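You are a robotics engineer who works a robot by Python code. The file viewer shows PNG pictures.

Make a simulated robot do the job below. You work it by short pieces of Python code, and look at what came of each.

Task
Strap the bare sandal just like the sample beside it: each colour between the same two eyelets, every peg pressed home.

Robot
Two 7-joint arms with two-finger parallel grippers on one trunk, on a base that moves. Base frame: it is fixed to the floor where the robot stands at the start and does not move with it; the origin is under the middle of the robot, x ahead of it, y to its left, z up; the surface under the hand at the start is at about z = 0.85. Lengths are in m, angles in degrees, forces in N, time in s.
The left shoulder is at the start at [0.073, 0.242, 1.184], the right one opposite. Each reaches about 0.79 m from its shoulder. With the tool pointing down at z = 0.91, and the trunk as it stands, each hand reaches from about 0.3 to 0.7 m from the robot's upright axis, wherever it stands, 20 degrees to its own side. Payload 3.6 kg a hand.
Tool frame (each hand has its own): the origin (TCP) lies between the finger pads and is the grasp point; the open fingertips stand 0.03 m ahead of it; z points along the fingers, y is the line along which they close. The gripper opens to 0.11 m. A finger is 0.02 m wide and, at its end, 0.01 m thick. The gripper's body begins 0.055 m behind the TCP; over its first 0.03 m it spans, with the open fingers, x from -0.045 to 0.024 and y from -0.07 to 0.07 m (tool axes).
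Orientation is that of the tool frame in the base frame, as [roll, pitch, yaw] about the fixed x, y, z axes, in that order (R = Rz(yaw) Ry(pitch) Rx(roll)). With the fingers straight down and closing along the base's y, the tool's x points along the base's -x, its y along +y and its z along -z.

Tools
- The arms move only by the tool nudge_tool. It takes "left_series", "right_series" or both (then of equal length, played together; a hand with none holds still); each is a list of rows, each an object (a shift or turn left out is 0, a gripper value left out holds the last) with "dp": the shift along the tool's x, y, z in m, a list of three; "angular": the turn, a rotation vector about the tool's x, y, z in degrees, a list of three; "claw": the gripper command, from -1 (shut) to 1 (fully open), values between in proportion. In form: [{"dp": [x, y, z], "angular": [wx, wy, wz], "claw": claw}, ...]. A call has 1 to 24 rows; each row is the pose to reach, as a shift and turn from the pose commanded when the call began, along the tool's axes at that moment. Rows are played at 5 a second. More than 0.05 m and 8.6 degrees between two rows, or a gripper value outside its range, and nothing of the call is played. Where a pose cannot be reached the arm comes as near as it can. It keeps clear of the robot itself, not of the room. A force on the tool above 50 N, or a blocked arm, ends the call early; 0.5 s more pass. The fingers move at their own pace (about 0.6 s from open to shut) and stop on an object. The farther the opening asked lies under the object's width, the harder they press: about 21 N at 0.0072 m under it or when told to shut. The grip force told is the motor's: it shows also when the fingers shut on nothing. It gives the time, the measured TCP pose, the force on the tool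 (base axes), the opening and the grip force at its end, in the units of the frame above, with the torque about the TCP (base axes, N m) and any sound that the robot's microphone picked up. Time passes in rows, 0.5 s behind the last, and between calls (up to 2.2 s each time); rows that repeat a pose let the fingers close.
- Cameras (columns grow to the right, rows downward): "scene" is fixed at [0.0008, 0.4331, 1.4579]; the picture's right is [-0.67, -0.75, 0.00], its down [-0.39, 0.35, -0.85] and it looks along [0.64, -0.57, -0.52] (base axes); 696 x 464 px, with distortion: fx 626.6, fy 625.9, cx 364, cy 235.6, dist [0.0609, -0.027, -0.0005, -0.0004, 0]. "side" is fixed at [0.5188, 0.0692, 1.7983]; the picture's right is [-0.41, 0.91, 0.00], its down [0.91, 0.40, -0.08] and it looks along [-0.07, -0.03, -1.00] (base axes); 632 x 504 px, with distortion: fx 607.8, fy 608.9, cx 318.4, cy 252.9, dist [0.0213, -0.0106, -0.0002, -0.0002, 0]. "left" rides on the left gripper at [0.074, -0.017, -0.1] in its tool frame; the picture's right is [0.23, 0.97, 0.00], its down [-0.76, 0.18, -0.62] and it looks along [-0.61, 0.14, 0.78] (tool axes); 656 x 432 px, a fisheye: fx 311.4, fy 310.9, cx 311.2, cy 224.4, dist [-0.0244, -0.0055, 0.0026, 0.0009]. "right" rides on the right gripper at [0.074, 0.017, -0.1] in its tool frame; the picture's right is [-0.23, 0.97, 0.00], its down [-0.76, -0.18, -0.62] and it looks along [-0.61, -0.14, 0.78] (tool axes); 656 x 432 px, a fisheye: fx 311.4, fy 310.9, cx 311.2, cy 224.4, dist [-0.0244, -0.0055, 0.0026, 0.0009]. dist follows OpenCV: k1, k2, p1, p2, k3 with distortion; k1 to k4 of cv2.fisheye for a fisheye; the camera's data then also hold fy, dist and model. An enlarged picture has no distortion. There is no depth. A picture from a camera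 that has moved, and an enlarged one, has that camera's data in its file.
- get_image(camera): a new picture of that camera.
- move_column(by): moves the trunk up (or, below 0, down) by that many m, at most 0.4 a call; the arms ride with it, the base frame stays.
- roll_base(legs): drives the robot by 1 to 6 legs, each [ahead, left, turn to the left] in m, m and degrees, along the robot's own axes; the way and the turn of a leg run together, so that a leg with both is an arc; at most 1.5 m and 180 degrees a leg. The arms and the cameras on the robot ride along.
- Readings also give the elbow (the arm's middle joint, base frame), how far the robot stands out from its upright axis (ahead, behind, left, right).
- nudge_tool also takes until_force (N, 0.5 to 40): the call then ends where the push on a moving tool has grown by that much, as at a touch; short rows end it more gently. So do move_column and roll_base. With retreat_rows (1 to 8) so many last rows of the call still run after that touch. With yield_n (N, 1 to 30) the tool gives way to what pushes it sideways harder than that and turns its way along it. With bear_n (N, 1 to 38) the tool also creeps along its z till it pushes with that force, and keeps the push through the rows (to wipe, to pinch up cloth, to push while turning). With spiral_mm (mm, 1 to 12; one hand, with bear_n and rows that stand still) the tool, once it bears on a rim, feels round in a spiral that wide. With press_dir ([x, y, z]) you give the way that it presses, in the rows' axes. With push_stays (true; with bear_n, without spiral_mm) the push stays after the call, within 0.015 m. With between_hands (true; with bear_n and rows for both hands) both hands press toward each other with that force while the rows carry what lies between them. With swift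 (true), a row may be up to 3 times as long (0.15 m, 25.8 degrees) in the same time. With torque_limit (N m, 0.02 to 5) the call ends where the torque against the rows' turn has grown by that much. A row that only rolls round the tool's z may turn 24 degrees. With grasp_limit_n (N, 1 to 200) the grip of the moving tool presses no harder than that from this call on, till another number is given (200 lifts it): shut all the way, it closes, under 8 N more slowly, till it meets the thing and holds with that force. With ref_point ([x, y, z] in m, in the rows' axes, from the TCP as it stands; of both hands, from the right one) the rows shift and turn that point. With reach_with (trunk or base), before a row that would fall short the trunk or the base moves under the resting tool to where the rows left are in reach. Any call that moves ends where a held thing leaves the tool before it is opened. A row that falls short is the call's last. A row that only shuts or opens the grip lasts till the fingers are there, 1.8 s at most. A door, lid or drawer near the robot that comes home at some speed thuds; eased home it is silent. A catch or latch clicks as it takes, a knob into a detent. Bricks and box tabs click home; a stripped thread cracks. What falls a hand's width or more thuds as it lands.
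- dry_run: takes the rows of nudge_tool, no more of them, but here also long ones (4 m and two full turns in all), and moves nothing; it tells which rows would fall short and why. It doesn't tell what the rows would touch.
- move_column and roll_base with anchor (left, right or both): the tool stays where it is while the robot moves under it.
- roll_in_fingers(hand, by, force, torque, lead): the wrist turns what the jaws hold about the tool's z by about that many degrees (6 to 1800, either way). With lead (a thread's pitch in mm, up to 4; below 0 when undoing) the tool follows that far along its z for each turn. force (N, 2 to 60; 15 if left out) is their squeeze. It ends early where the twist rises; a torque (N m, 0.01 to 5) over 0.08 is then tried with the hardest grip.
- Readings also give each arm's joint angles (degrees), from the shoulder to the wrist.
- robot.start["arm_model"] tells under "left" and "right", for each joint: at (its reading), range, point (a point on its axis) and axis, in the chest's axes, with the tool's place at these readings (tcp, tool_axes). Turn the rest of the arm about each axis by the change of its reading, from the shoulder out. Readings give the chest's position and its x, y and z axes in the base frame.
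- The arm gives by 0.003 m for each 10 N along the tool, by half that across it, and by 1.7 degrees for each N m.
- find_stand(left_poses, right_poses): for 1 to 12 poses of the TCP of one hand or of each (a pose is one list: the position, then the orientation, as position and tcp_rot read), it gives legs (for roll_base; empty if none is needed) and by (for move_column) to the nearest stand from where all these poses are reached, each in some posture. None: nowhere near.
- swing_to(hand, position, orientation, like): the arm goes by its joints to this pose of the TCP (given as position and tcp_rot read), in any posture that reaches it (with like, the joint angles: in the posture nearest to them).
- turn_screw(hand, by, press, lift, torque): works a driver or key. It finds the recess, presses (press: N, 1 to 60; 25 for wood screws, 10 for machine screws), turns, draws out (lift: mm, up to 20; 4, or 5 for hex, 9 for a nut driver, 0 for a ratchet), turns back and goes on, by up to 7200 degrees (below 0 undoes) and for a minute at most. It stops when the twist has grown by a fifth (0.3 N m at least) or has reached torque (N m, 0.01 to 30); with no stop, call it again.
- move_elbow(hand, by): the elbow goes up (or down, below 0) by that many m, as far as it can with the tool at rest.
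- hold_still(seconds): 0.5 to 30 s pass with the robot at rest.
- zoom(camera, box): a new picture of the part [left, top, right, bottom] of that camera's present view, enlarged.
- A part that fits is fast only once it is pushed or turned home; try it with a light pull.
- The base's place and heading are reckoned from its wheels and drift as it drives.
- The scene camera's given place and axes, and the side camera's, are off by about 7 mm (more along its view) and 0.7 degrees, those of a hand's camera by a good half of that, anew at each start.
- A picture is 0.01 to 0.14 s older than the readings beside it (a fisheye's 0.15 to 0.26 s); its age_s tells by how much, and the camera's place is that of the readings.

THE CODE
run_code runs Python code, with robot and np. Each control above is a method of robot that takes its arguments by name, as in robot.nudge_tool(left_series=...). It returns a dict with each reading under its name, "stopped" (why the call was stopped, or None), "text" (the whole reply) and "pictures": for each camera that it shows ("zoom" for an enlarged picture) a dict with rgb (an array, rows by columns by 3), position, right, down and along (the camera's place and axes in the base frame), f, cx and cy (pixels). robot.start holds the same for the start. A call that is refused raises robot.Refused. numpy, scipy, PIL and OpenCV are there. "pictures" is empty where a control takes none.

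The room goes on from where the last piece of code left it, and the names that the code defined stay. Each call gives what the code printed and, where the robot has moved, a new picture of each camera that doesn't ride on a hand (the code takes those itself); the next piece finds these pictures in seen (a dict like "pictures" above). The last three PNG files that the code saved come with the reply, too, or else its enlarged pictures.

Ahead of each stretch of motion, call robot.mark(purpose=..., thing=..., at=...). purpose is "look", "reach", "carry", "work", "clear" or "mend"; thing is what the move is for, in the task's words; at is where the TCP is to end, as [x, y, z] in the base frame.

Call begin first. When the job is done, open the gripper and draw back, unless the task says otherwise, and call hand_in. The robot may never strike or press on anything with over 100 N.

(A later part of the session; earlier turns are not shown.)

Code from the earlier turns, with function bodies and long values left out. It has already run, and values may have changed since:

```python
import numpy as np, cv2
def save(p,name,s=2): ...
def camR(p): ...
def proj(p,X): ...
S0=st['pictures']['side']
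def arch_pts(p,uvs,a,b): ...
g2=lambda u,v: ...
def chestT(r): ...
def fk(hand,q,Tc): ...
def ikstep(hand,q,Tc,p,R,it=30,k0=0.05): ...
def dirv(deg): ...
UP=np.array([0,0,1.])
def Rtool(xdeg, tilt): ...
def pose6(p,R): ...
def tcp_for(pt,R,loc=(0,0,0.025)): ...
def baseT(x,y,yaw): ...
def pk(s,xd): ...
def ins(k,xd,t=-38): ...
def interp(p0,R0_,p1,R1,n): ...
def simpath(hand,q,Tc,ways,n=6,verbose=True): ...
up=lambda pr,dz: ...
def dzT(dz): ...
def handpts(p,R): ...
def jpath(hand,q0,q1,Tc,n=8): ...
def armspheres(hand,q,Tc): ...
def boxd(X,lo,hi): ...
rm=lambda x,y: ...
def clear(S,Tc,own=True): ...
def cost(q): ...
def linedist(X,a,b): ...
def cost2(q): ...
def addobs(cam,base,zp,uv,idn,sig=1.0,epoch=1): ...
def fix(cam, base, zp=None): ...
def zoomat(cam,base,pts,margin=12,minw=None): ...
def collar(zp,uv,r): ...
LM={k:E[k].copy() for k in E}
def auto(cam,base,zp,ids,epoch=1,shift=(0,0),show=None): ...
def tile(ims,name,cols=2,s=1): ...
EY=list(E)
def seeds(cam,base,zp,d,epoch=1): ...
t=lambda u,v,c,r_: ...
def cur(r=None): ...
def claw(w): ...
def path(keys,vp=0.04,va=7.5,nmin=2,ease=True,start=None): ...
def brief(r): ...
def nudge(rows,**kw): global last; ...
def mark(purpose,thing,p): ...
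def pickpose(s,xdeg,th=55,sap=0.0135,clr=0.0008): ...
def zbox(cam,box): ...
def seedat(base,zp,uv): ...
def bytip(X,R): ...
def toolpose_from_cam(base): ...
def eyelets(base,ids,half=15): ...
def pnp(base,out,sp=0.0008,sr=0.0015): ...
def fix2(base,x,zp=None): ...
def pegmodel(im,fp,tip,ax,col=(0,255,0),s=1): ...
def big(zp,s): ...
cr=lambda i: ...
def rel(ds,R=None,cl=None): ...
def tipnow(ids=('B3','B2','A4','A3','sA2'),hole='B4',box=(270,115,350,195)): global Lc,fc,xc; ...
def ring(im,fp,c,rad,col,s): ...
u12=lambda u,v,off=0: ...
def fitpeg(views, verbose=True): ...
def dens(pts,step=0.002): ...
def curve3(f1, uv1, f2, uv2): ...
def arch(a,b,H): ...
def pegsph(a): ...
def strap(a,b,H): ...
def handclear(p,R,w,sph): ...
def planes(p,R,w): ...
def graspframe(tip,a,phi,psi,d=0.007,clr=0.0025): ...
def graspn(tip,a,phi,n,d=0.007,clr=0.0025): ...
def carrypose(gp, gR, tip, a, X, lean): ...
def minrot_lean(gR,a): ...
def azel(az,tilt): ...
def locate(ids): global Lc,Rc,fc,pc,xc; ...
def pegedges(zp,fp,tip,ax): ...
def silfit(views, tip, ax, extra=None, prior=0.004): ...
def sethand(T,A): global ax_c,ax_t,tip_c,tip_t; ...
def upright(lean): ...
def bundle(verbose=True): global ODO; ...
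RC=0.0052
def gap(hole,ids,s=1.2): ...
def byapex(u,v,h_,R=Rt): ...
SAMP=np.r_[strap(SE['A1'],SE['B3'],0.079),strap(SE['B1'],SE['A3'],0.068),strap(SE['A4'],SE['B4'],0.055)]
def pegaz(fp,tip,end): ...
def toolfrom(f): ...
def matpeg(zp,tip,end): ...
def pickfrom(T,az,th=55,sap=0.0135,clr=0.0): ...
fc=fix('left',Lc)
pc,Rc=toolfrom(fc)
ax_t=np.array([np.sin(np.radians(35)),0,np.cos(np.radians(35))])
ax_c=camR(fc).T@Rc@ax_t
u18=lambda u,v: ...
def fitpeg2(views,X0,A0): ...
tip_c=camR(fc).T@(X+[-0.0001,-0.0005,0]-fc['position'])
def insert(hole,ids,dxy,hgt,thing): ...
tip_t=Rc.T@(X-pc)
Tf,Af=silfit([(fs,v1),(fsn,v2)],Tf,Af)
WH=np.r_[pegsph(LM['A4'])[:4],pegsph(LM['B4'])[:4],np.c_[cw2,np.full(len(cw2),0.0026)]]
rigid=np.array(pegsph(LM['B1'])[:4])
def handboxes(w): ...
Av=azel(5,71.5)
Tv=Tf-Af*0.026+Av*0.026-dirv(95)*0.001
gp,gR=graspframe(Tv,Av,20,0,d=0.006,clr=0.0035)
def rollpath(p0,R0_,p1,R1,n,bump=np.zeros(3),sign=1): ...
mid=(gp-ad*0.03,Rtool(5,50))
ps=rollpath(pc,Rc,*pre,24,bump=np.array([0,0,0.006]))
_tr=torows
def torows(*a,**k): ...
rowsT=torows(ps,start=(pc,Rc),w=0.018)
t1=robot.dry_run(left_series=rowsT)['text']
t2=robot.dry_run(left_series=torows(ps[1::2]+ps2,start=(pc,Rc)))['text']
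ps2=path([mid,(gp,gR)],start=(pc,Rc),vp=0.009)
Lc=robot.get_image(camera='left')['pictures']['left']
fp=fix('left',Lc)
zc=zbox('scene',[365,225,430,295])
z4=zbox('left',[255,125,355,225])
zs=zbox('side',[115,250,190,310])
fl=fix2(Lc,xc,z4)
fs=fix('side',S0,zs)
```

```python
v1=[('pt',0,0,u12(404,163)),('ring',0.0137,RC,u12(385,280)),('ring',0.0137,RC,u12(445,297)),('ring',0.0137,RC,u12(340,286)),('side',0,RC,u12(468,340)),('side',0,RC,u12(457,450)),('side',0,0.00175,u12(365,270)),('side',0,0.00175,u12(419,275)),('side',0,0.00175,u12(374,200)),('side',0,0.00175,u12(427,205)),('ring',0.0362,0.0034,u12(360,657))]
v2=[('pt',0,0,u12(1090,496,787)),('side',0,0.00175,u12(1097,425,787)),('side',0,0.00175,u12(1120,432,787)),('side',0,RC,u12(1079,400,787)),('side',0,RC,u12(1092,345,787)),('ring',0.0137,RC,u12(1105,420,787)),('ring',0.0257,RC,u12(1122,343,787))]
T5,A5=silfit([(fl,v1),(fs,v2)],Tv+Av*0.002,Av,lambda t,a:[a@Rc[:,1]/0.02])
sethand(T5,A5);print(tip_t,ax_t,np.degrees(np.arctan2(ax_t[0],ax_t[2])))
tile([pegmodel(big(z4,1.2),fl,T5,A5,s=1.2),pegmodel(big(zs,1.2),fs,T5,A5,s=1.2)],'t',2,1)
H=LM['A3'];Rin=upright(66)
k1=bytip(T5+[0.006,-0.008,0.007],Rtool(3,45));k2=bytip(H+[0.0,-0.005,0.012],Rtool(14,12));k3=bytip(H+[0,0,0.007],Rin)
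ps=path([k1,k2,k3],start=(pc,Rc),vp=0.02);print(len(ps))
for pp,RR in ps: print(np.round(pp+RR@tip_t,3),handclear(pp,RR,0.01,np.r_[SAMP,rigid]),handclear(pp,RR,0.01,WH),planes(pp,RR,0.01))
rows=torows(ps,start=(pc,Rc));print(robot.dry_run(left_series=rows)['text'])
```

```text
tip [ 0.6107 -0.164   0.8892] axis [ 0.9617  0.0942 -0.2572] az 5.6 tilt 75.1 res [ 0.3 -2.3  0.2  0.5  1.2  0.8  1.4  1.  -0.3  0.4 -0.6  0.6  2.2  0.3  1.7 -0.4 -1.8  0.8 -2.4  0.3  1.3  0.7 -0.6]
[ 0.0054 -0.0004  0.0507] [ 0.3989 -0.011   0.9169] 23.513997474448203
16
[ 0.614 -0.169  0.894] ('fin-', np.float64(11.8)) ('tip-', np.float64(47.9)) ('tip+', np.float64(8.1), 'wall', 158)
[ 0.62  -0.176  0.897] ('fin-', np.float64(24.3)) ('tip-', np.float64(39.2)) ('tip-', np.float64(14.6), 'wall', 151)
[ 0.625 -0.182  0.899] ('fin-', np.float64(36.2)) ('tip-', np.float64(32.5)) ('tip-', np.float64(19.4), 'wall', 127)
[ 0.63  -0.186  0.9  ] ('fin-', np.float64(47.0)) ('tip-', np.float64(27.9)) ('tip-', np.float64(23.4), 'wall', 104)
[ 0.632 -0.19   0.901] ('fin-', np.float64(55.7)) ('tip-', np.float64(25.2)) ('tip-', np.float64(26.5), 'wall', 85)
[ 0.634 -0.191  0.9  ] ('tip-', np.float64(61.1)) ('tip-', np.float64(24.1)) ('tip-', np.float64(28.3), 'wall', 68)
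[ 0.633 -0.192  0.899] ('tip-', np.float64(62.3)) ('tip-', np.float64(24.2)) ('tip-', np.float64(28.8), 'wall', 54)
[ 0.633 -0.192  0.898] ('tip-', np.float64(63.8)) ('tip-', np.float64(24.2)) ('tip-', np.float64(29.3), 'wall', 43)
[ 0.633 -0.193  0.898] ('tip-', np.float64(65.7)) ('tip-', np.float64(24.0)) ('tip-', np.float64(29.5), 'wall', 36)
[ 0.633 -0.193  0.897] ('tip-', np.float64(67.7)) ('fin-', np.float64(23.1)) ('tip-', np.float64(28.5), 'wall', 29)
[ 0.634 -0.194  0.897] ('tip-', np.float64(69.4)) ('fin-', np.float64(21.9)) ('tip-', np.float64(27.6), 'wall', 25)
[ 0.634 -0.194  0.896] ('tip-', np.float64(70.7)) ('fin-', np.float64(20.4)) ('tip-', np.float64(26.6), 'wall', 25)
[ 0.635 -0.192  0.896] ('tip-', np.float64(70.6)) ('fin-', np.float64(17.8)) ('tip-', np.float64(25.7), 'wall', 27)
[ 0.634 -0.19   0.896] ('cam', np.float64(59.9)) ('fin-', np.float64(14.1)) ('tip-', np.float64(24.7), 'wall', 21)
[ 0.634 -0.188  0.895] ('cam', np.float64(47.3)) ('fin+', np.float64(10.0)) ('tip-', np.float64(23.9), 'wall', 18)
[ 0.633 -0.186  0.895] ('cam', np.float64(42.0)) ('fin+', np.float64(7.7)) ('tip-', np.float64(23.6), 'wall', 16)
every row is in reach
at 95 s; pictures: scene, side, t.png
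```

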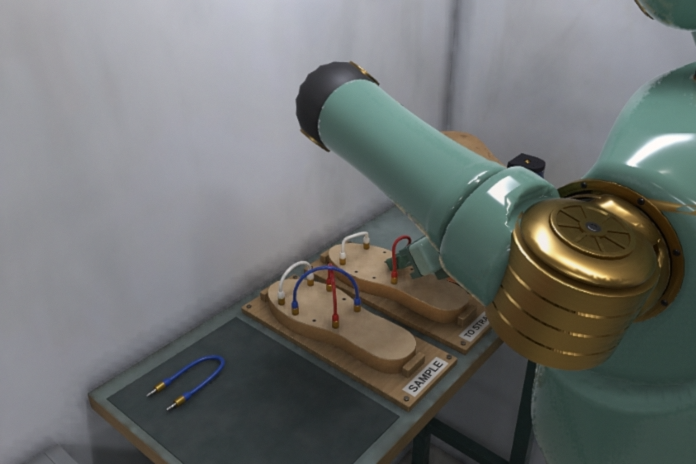

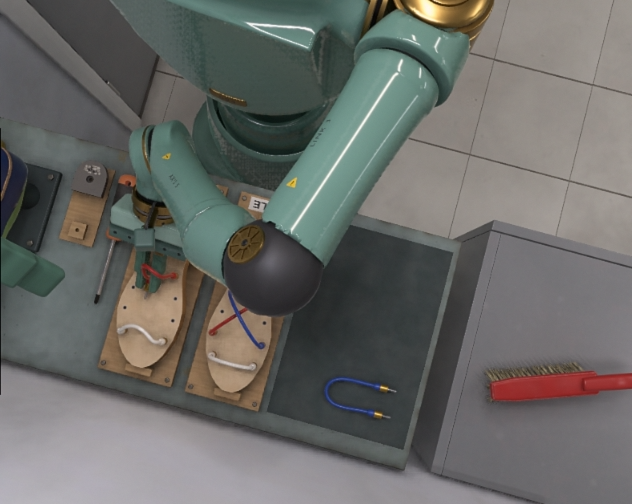

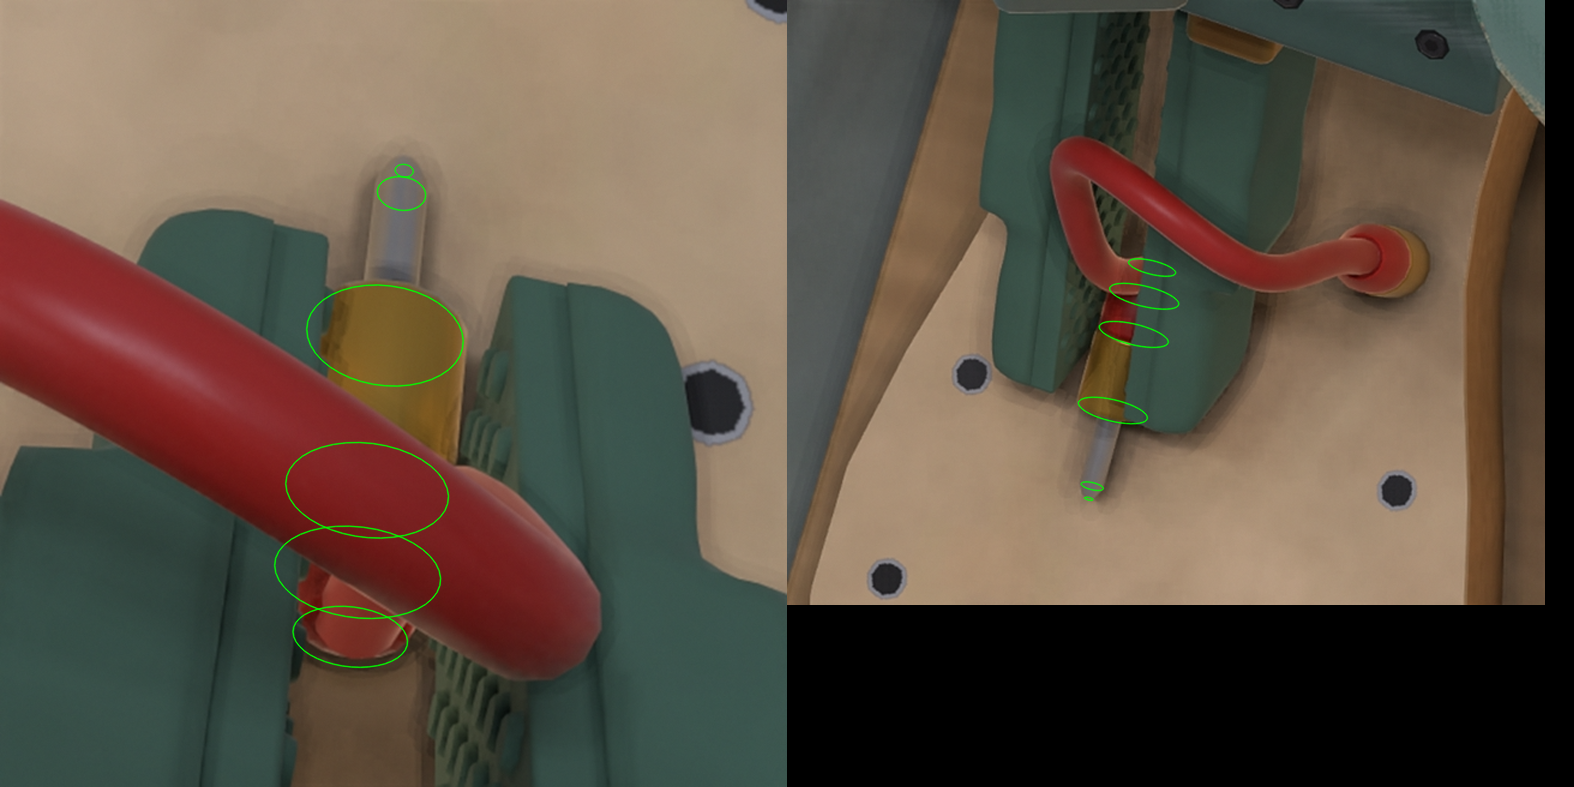

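```python
Rin=upright(70);k3=bytip(H+[0,0,0.007],Rin)
ps=path([k1,k2,k3],start=(pc,Rc),vp=0.02)
mark('carry','red strap, second peg',k3[0])
nudge(torows(ps,start=(pc,Rc)))
Lc=robot.get_image(camera='left')['pictures']['left'];save(Lc,'L',1.6)
fp=fix('left',Lc);print({k:np.round(proj(fp,LM[k])[0]) for k in EY+['sA2','sB2']})
z4=zbox('left',[255,105,365,215]);zc=zbox('scene',[335,205,425,295])
tile([big(z4,1.2),big(zc,1.2)],'t',2,1)
```

```text
{'t': 98.2, 'stopped': None, 'left_position': [0.6402, -0.1727, 0.9452], 'left_tcp_rot': [179.1, 23.4, 69.3], 'left_ft_force': [0.0, 0.3, -0.3], 'left_wrist_torque': [0.0, 0.02, -0.01], 'left_width': 0.0094, 'left_gripper_force': 21.4, 'left_joint angles': [101.4, 13.4, -106.5, 78.1, 135.8, -71.3, -38.6], 'left_elbow': [0.4999, 0.1238, 1.1878]}
["left joints allow a turn about the tool's z of: [150.0, -230.0]"]
{'A1': array([196., 142.]), 'A2': array([249., 140.]), 'A3': array([306., 134.]), 'A4': array([364., 113.]), 'B1': array([149.,  84.]), 'B2': array([188.,  47.]), 'B3': array([248.,  11.]), 'B4': array([331.,  -3.]), 'sA2': array([108., -77.]), 'sB2': array([571., 616.])}
at 98 s; pictures: scene, side, L.png, t.png
```

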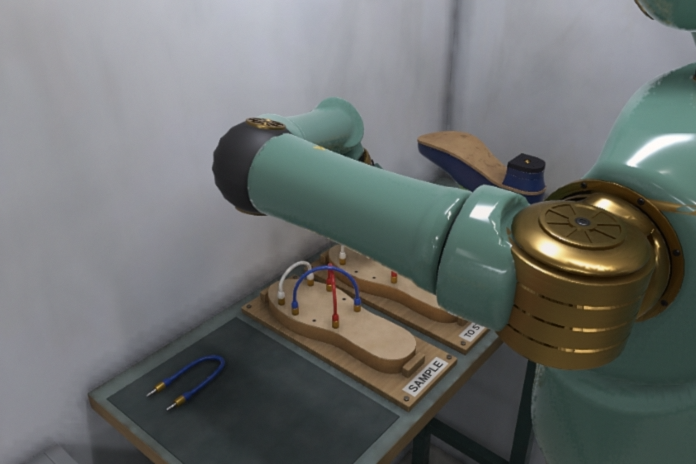

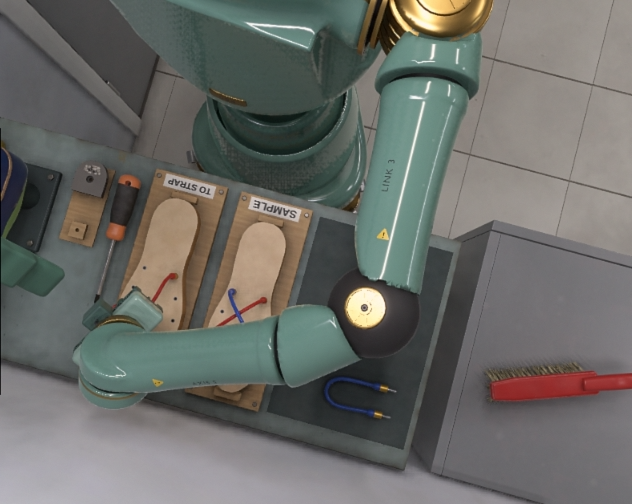

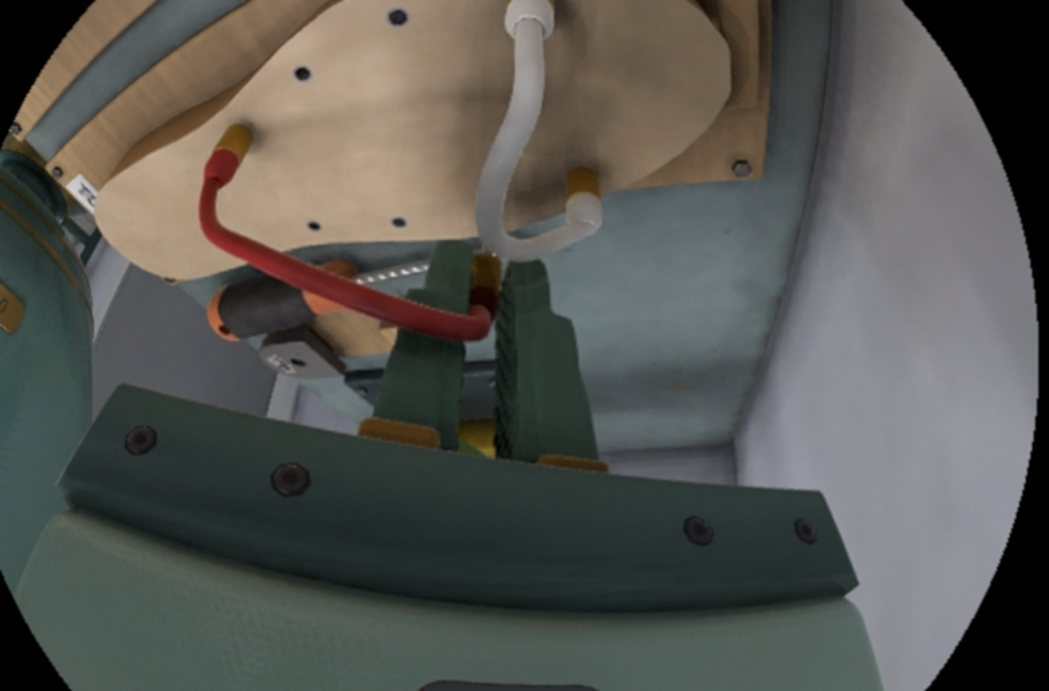

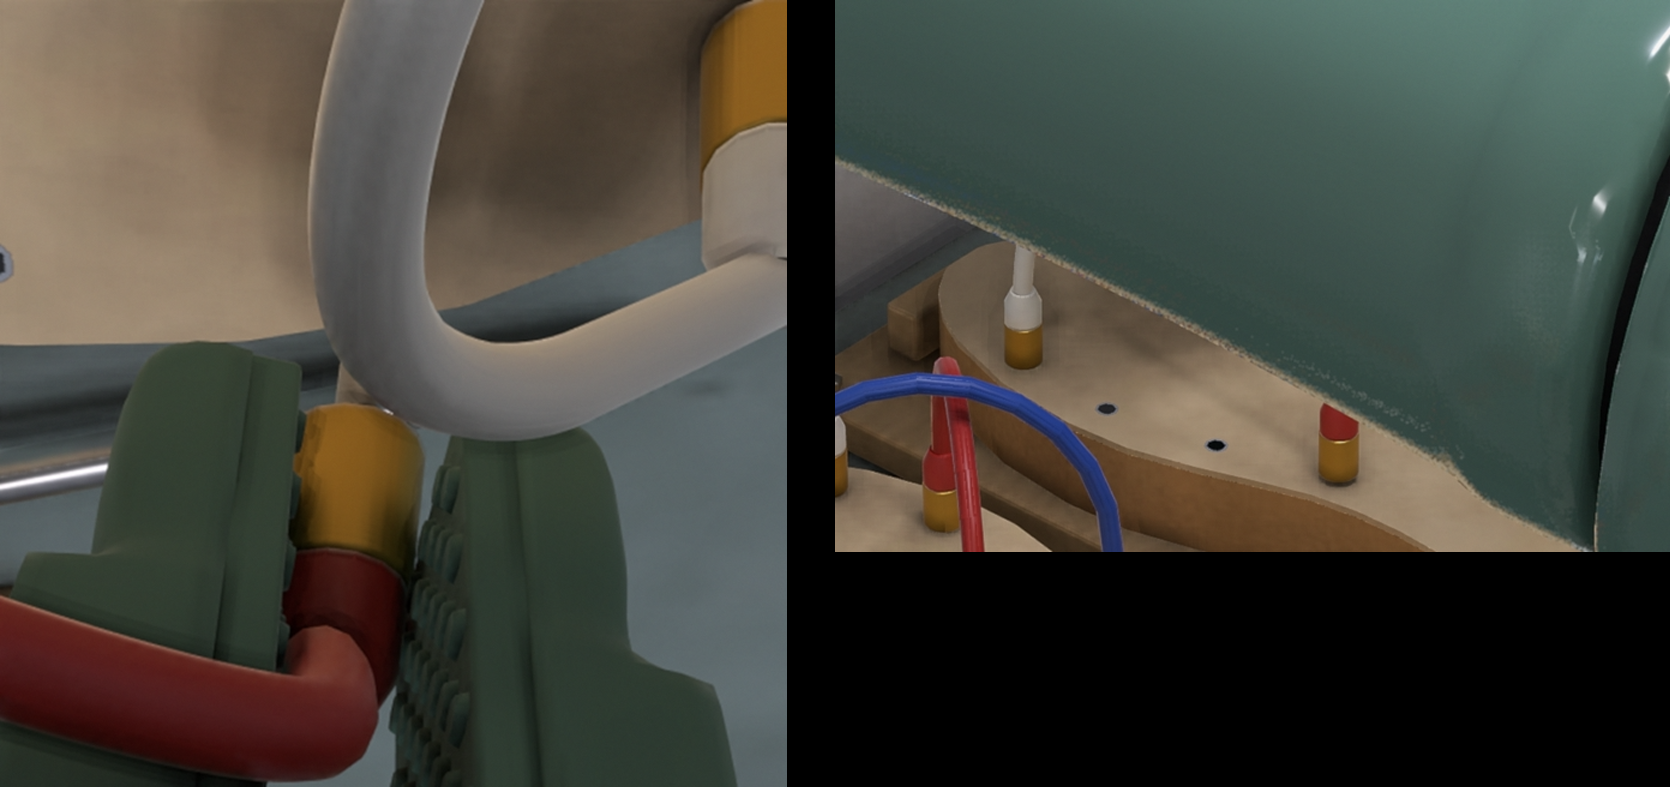

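```python
locate(('A1','A2','B2','B3'))
fl=fix2(Lc,xc,z4);X=fc['position']+camR(fc)@tip_c;ax=camR(fc)@ax_c;print((X-H)*1000,ax)
R2=robot.get_image(camera='right')['pictures']['right']
zr=zoomat('right',R2,[LM['A1'],LM['A2'],LM['A3'],LM['A4'],LM['B1']],6,minw=40)
tile([pegmodel(big(z4,1.2),fl,X,ax,s=1.2),pegmodel(big(zr,1.2),fix('right',R2,zr),X,ax,s=1.2)],'t',2,1);save(R2,'L',1.4)
```

```text
pnp [-0.27  0.53  0.78] [-0.05  0.01  0.16] res 0.02
tool by camera [ 0.6388 -0.1725  0.9445] reading [0.6402, -0.1727, 0.9452]
[ 0.4103 -0.4338  7.8434] [ 0.0043  0.     -1.0001]
at 98 s; pictures: t.png, L.png
```

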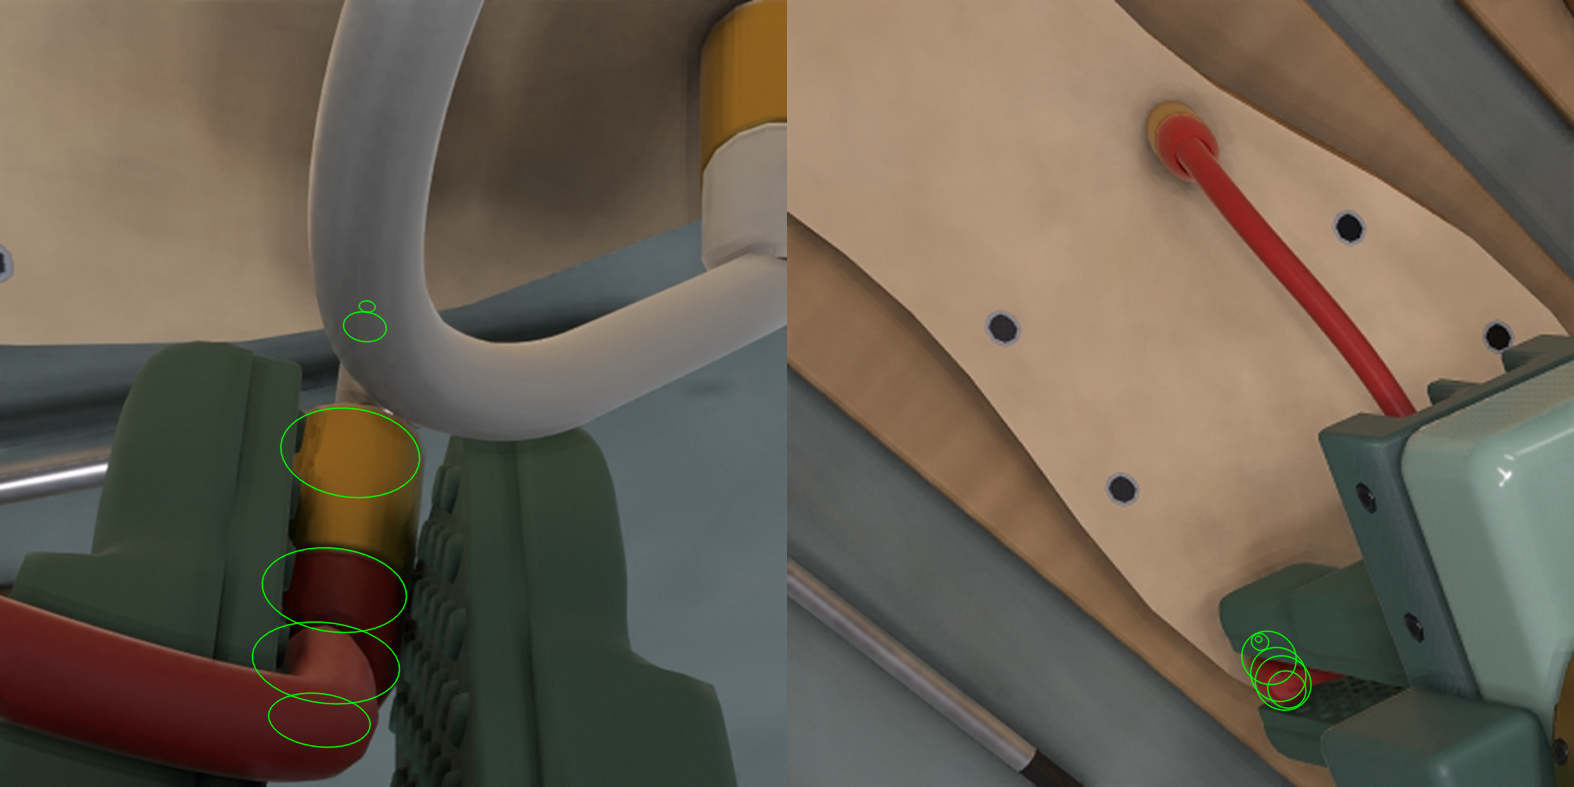

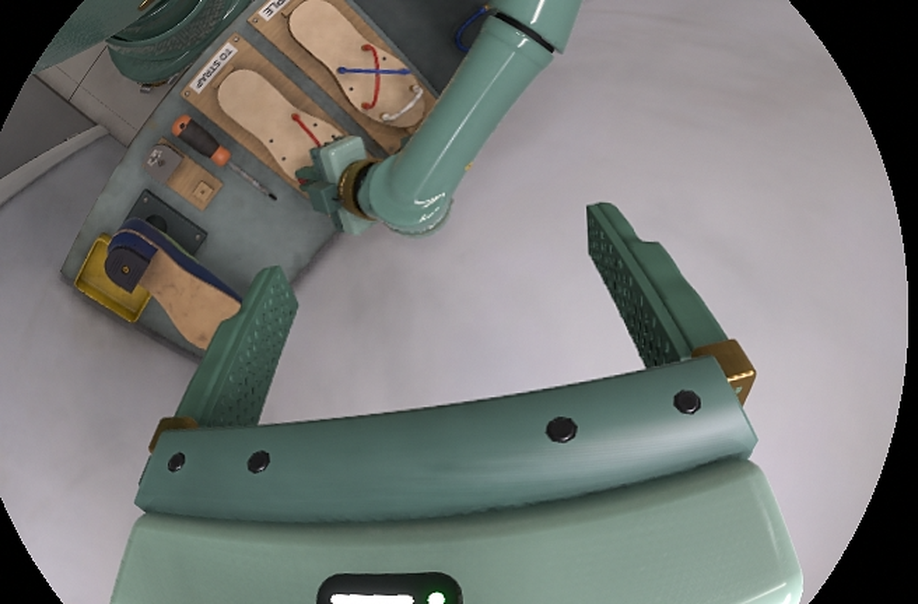

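```python
X2=X+Rc[:,1]*0.0003;tip_c=camR(fc).T@(X2-fc['position']);d=H-X2
e=insert('A3',('A1','A2','B2','B3'),d[:2],-d[2],'red strap, second peg into the third right eyelet')
z4=zbox('left',[255,105,365,215]);X=fc['position']+camR(fc)@tip_c
i1=pegmodel(big(z4,1.2),fix2(Lc,xc,z4),X,camR(fc)@ax_c,s=1.2);ring(i1,fix2(Lc,xc,z4),H,0.003,(255,0,0),1.2);save(i1,'t',1)
```

```text
{'t': 100.7, 'stopped': "stopped in row 10 (left hand): the force on the tool changed by as much as was asked; the commanded pose now lies on the row's line, as far along as the tool got", 'left_position': [0.6375, -0.1711, 0.9365], 'left_tcp_rot': [179.1, 23.4, 69.3], 'left_ft_force': [0.8, -1.9, 0.6], 'left_wrist_torque': [-0.1, -0.03, -0.01], 'left_width': 0.0093, 'left_gripper_force': 21.1, 'left_joint angles': [100.3, 13.6, -106.6, 78.3, 134.5, -70.4, -38.8], 'left_elbow': [0.4958, 0.1249, 1.1835]}
["left joints allow a turn about the tool's z of: [150.0, -230.0]", "stopped in row 10 (left hand): the force on the tool changed by as much as was asked; the commanded pose now lies on the row's line, as far along as the tool got"]
pnp [ 1.1   0.66 -1.01] [-0.01 -0.07 -0.07] res 0.02
tool by camera [ 0.6371 -0.172   0.9349] reading [0.6375, -0.1711, 0.9365]
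tip-hole [-0.9  0.  -1.7]
at 101 s; pictures: scene, side, t.png
```

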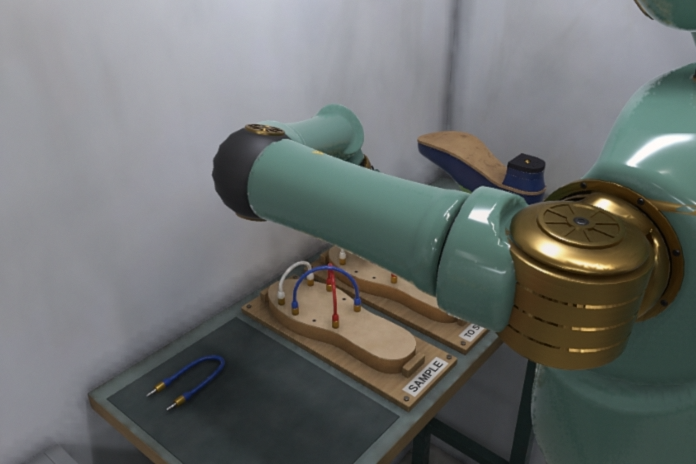

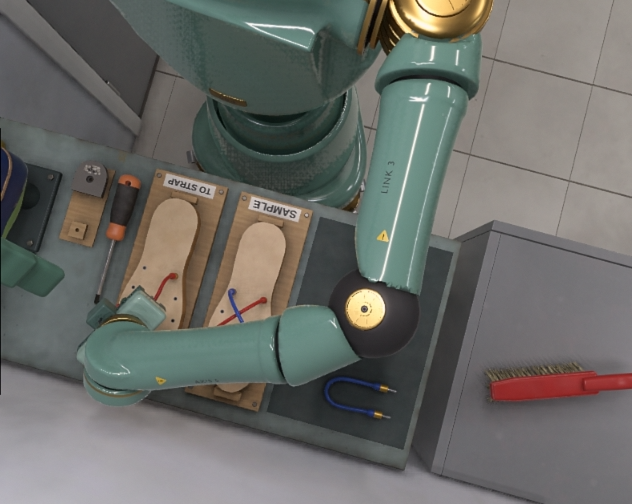

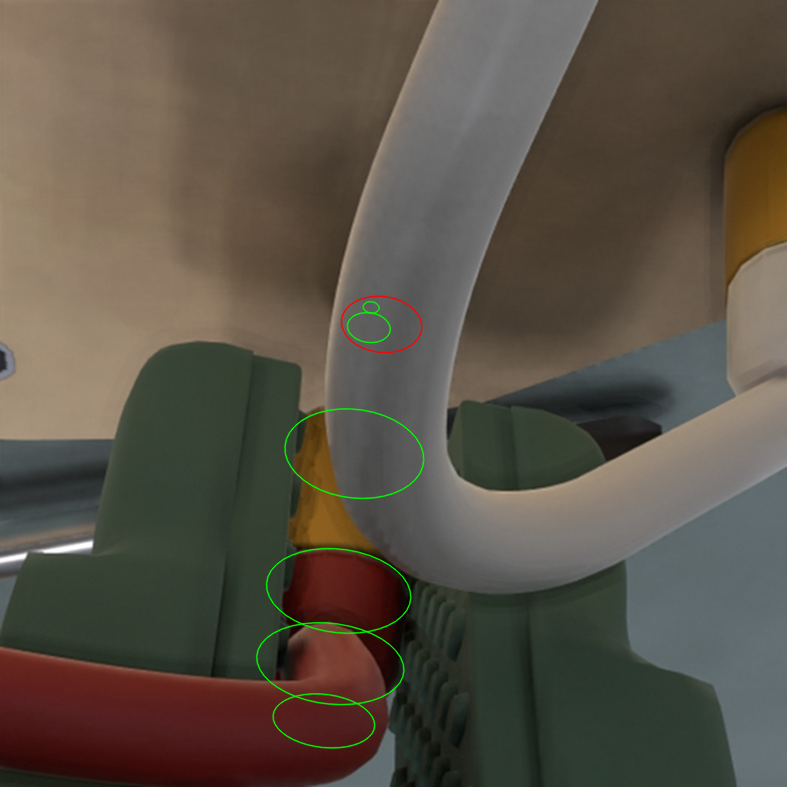

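```python
nudge(rel([(0.0007,-0.0009,z) for z in [0,-0.001,-0.002,-0.0032,-0.0044,-0.0056,-0.0068]],Rc),until_force=4)
locate(('A1','A2','B2','B3'));X=fc['position']+camR(fc)@tip_c;e=X-H;print(e*1000)
z4=zbox('left',[255,105,365,215])
i1=pegmodel(big(z4,1.2),fix2(Lc,xc,z4),X,camR(fc)@ax_c,s=1.2);ring(i1,fix2(Lc,xc,z4),H,0.003,(255,0,0),1.2);save(i1,'t',1)
```

```text
{'t': 102.5, 'stopped': "stopped in row 7 (left hand): the force on the tool changed by as much as was asked; the commanded pose now lies on the row's line, as far along as the tool got", 'left_position': [0.6384, -0.1738, 0.9331], 'left_tcp_rot': [179.2, 23.4, 69.3], 'left_ft_force': [-1.8, -1.6, -0.5], 'left_wrist_torque': [0.0, 0.01, 0.01], 'left_width': 0.0094, 'left_gripper_force': 21.1, 'left_joint angles': [99.7, 13.2, -106.5, 77.6, 134.3, -70.6, -39.0], 'left_elbow': [0.4997, 0.1238, 1.1826]}
["left joints allow a turn about the tool's z of: [150.0, -230.0]", "stopped in row 7 (left hand): the force on the tool changed by as much as was asked; the commanded pose now lies on the row's line, as far along as the tool got"]
pnp [-0.32  0.13 -0.53] [0.06 0.02 0.  ] res 0.01
tool by camera [ 0.6378 -0.173   0.9316] reading [0.6384, -0.1738, 0.9331]
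[-0.4095 -0.9822 -5.0462]
at 103 s; pictures: scene, side, t.png
```

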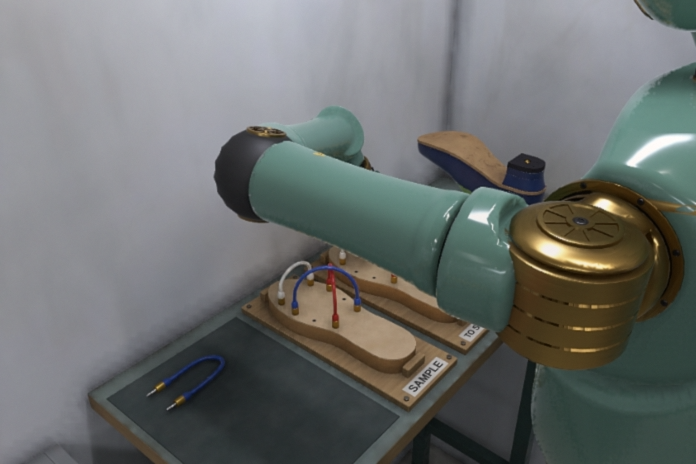

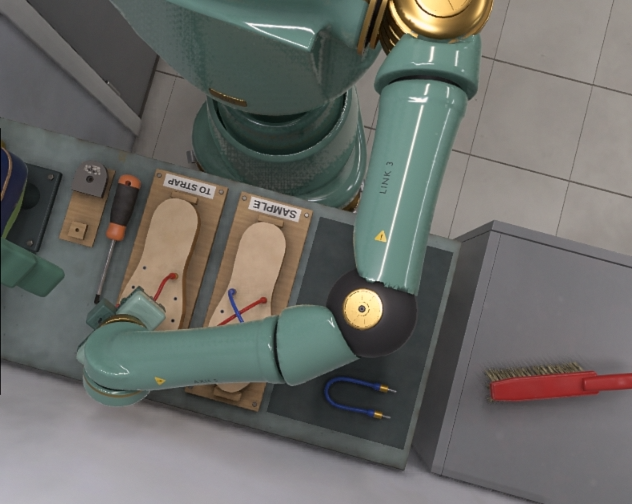

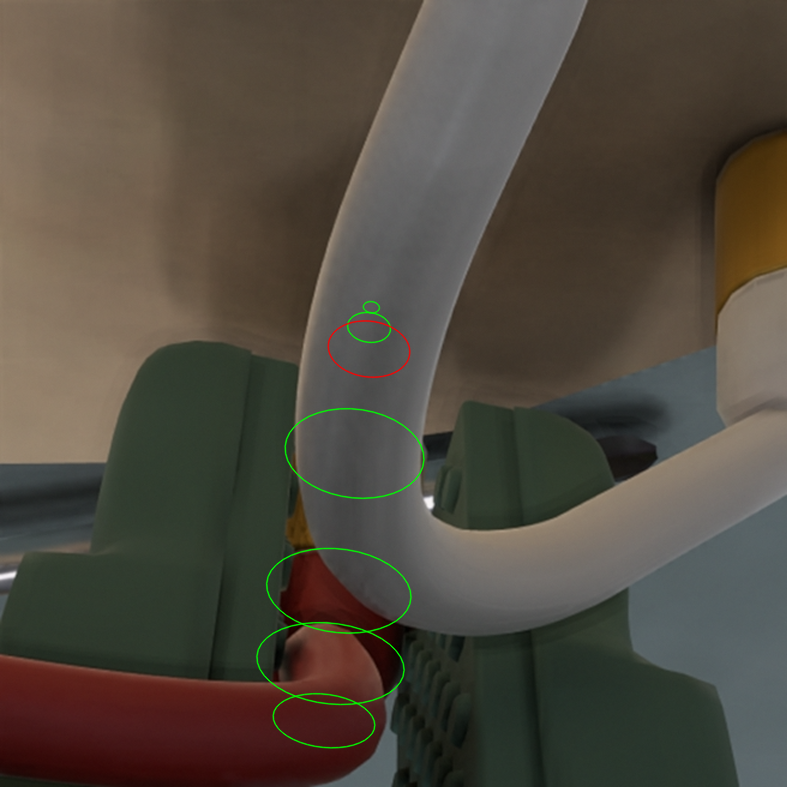

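```python
nudge(rel([(0,0,z) for z in np.linspace(-0.0015,-(0.0137+e[2])-0.009,13)],Rc),until_force=24)
i1=gap('A3',('A1','A2','B2'));z4=zbox('left',[130,40,400,260]);tile([i1,big(z4,1.2)],'t',2,1)
```

```text
{'t': 105.3, 'stopped': None, 'left_position': [0.6386, -0.1729, 0.9213], 'left_tcp_rot': [179.0, 23.7, 69.1], 'left_ft_force': [-1.4, 2.0, 15.4], 'left_wrist_torque': [-0.18, 0.16, -0.03], 'left_width': 0.0094, 'left_gripper_force': 20.8, 'left_joint angles': [98.1, 13.1, -106.2, 76.6, 133.4, -70.0, -40.2], 'left_elbow': [0.4962, 0.1216, 1.1739]}
["left joints allow a turn about the tool's z of: [150.0, -230.0]", 'heard: snap']
pnp [-0.5   0.16 -0.01] [ 0.03 -0.03  0.04] res 0.01
tool by camera [ 0.6381 -0.1728  0.9218] reading [0.6386, -0.1729, 0.9213]
tip - hole mm [ -0.1  -1.  -14.8]
at 105 s; pictures: scene, side, t.png
```

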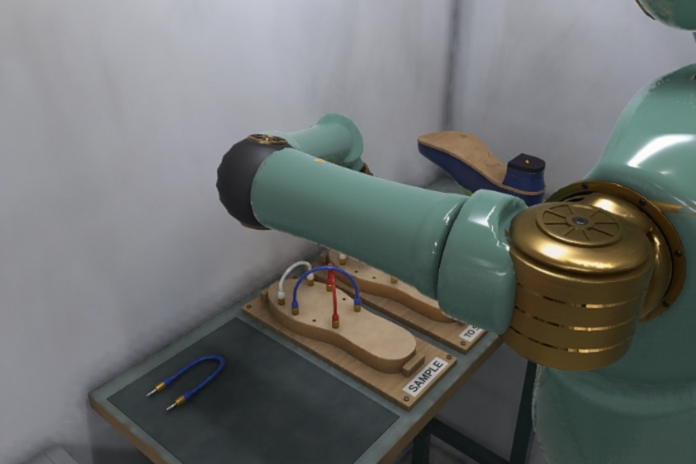

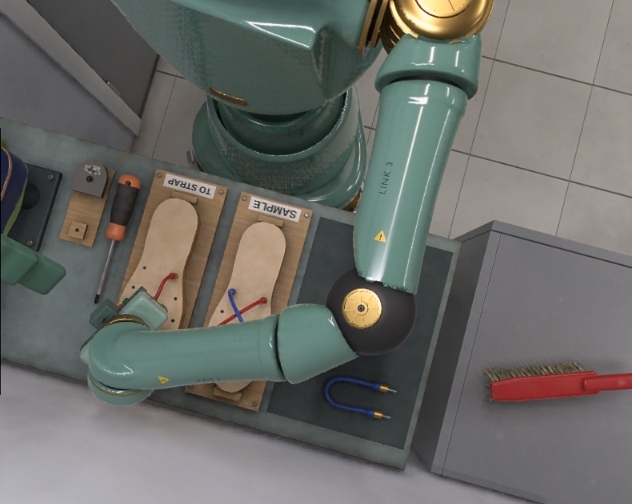

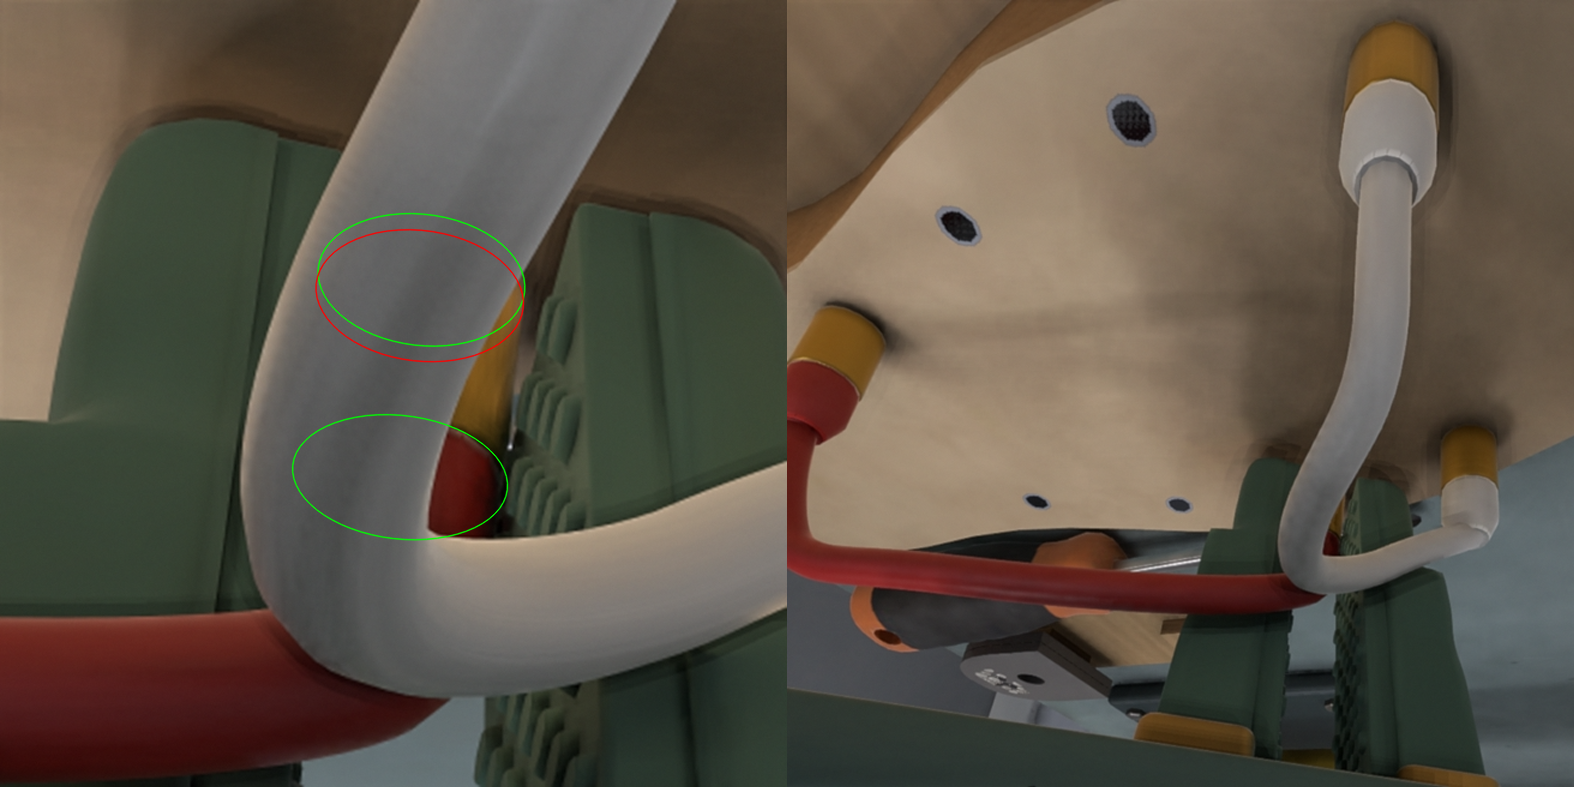

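```python
zb=-Rc[:,2];u=np.array([0,0,0.007])
k1=(pc+u+zb*0.03+UP*0.003,Rc);k2=(pc+u+zb*0.065+UP*0.01,Rc);k3=(np.array([0.62,0.03,1.04]),Rtool(92,12))
ps=[(pc+u*0.6,Rc),(pc+u,Rc),(pc+u,Rc),(pc+u,Rc)]+path([k1,k2],start=(pc+u,Rc),vp=0.02,ease=False)+path([k3],start=k2,vp=0.035)
ps.insert(4,(pc+u+zb*0.006,Rc))
rows=torows(ps,start=(pc,Rc))
for i,r_ in enumerate(rows): r_['claw']=-1 if i<2 else claw(0.0145 if i<9 else 0.024)
print(len(rows),[(handclear(pp,RR,0.0145,SAMP)[1],planes(pp,RR,0.0145)[3]) for pp,RR in ps[4:]])
txt=robot.dry_run(left_series=rows)['text'];print(txt)
if 'every row' in txt:
    mark('clear','red strap, second peg',k3[0])
    nudge(rows)
    Lc=robot.get_image(camera='left')['pictures']['left'];save(Lc,'L',1.4)
    zs=zbox('side',[105,255,205,360]);zc=zbox('scene',[330,205,430,295]);R2=robot.get_image(camera='right')['pictures']['right'];zr=zoomat('right',R2,[LM['A1'],LM['B4'],LM['A3'],LM['A4'],LM['B1']],10,minw=40)
    tile([big(zs,1.2),big(zr,1.2)],'t',2,1);save(zc,'t2',1.6)
```

```text
16 [(np.float64(29.6), 23), (np.float64(39.9), 21), (np.float64(56.1), 18), (np.float64(73.1), 15), (np.float64(90.5), 12), (np.float64(83.3), 18), (np.float64(57.6), 26), (np.float64(41.8), 30), (np.float64(42.9), 34), (np.float64(40.9), 38), (np.float64(45.2), 39), (np.float64(50.6), 40)]
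every row is in reach
{'t': 109.2, 'stopped': None, 'left_position': [0.62, 0.0308, 1.0338], 'left_tcp_rot': [-179.8, -12.2, 92.2], 'left_ft_force': [-0.7, -1.1, 0.7], 'left_wrist_torque': [0.01, -0.02, 0.01], 'left_width': 0.0244, 'left_gripper_force': 0.0, 'left_joint angles': [129.7, 26.2, -125.9, 98.1, 137.7, -93.4, -3.9], 'left_elbow': [0.4388, 0.1923, 1.3169]}
["left joints allow a turn about the tool's z of: [210.0, -190.0]"]
at 109 s; pictures: scene, side, L.png, t.png, t2.png
```

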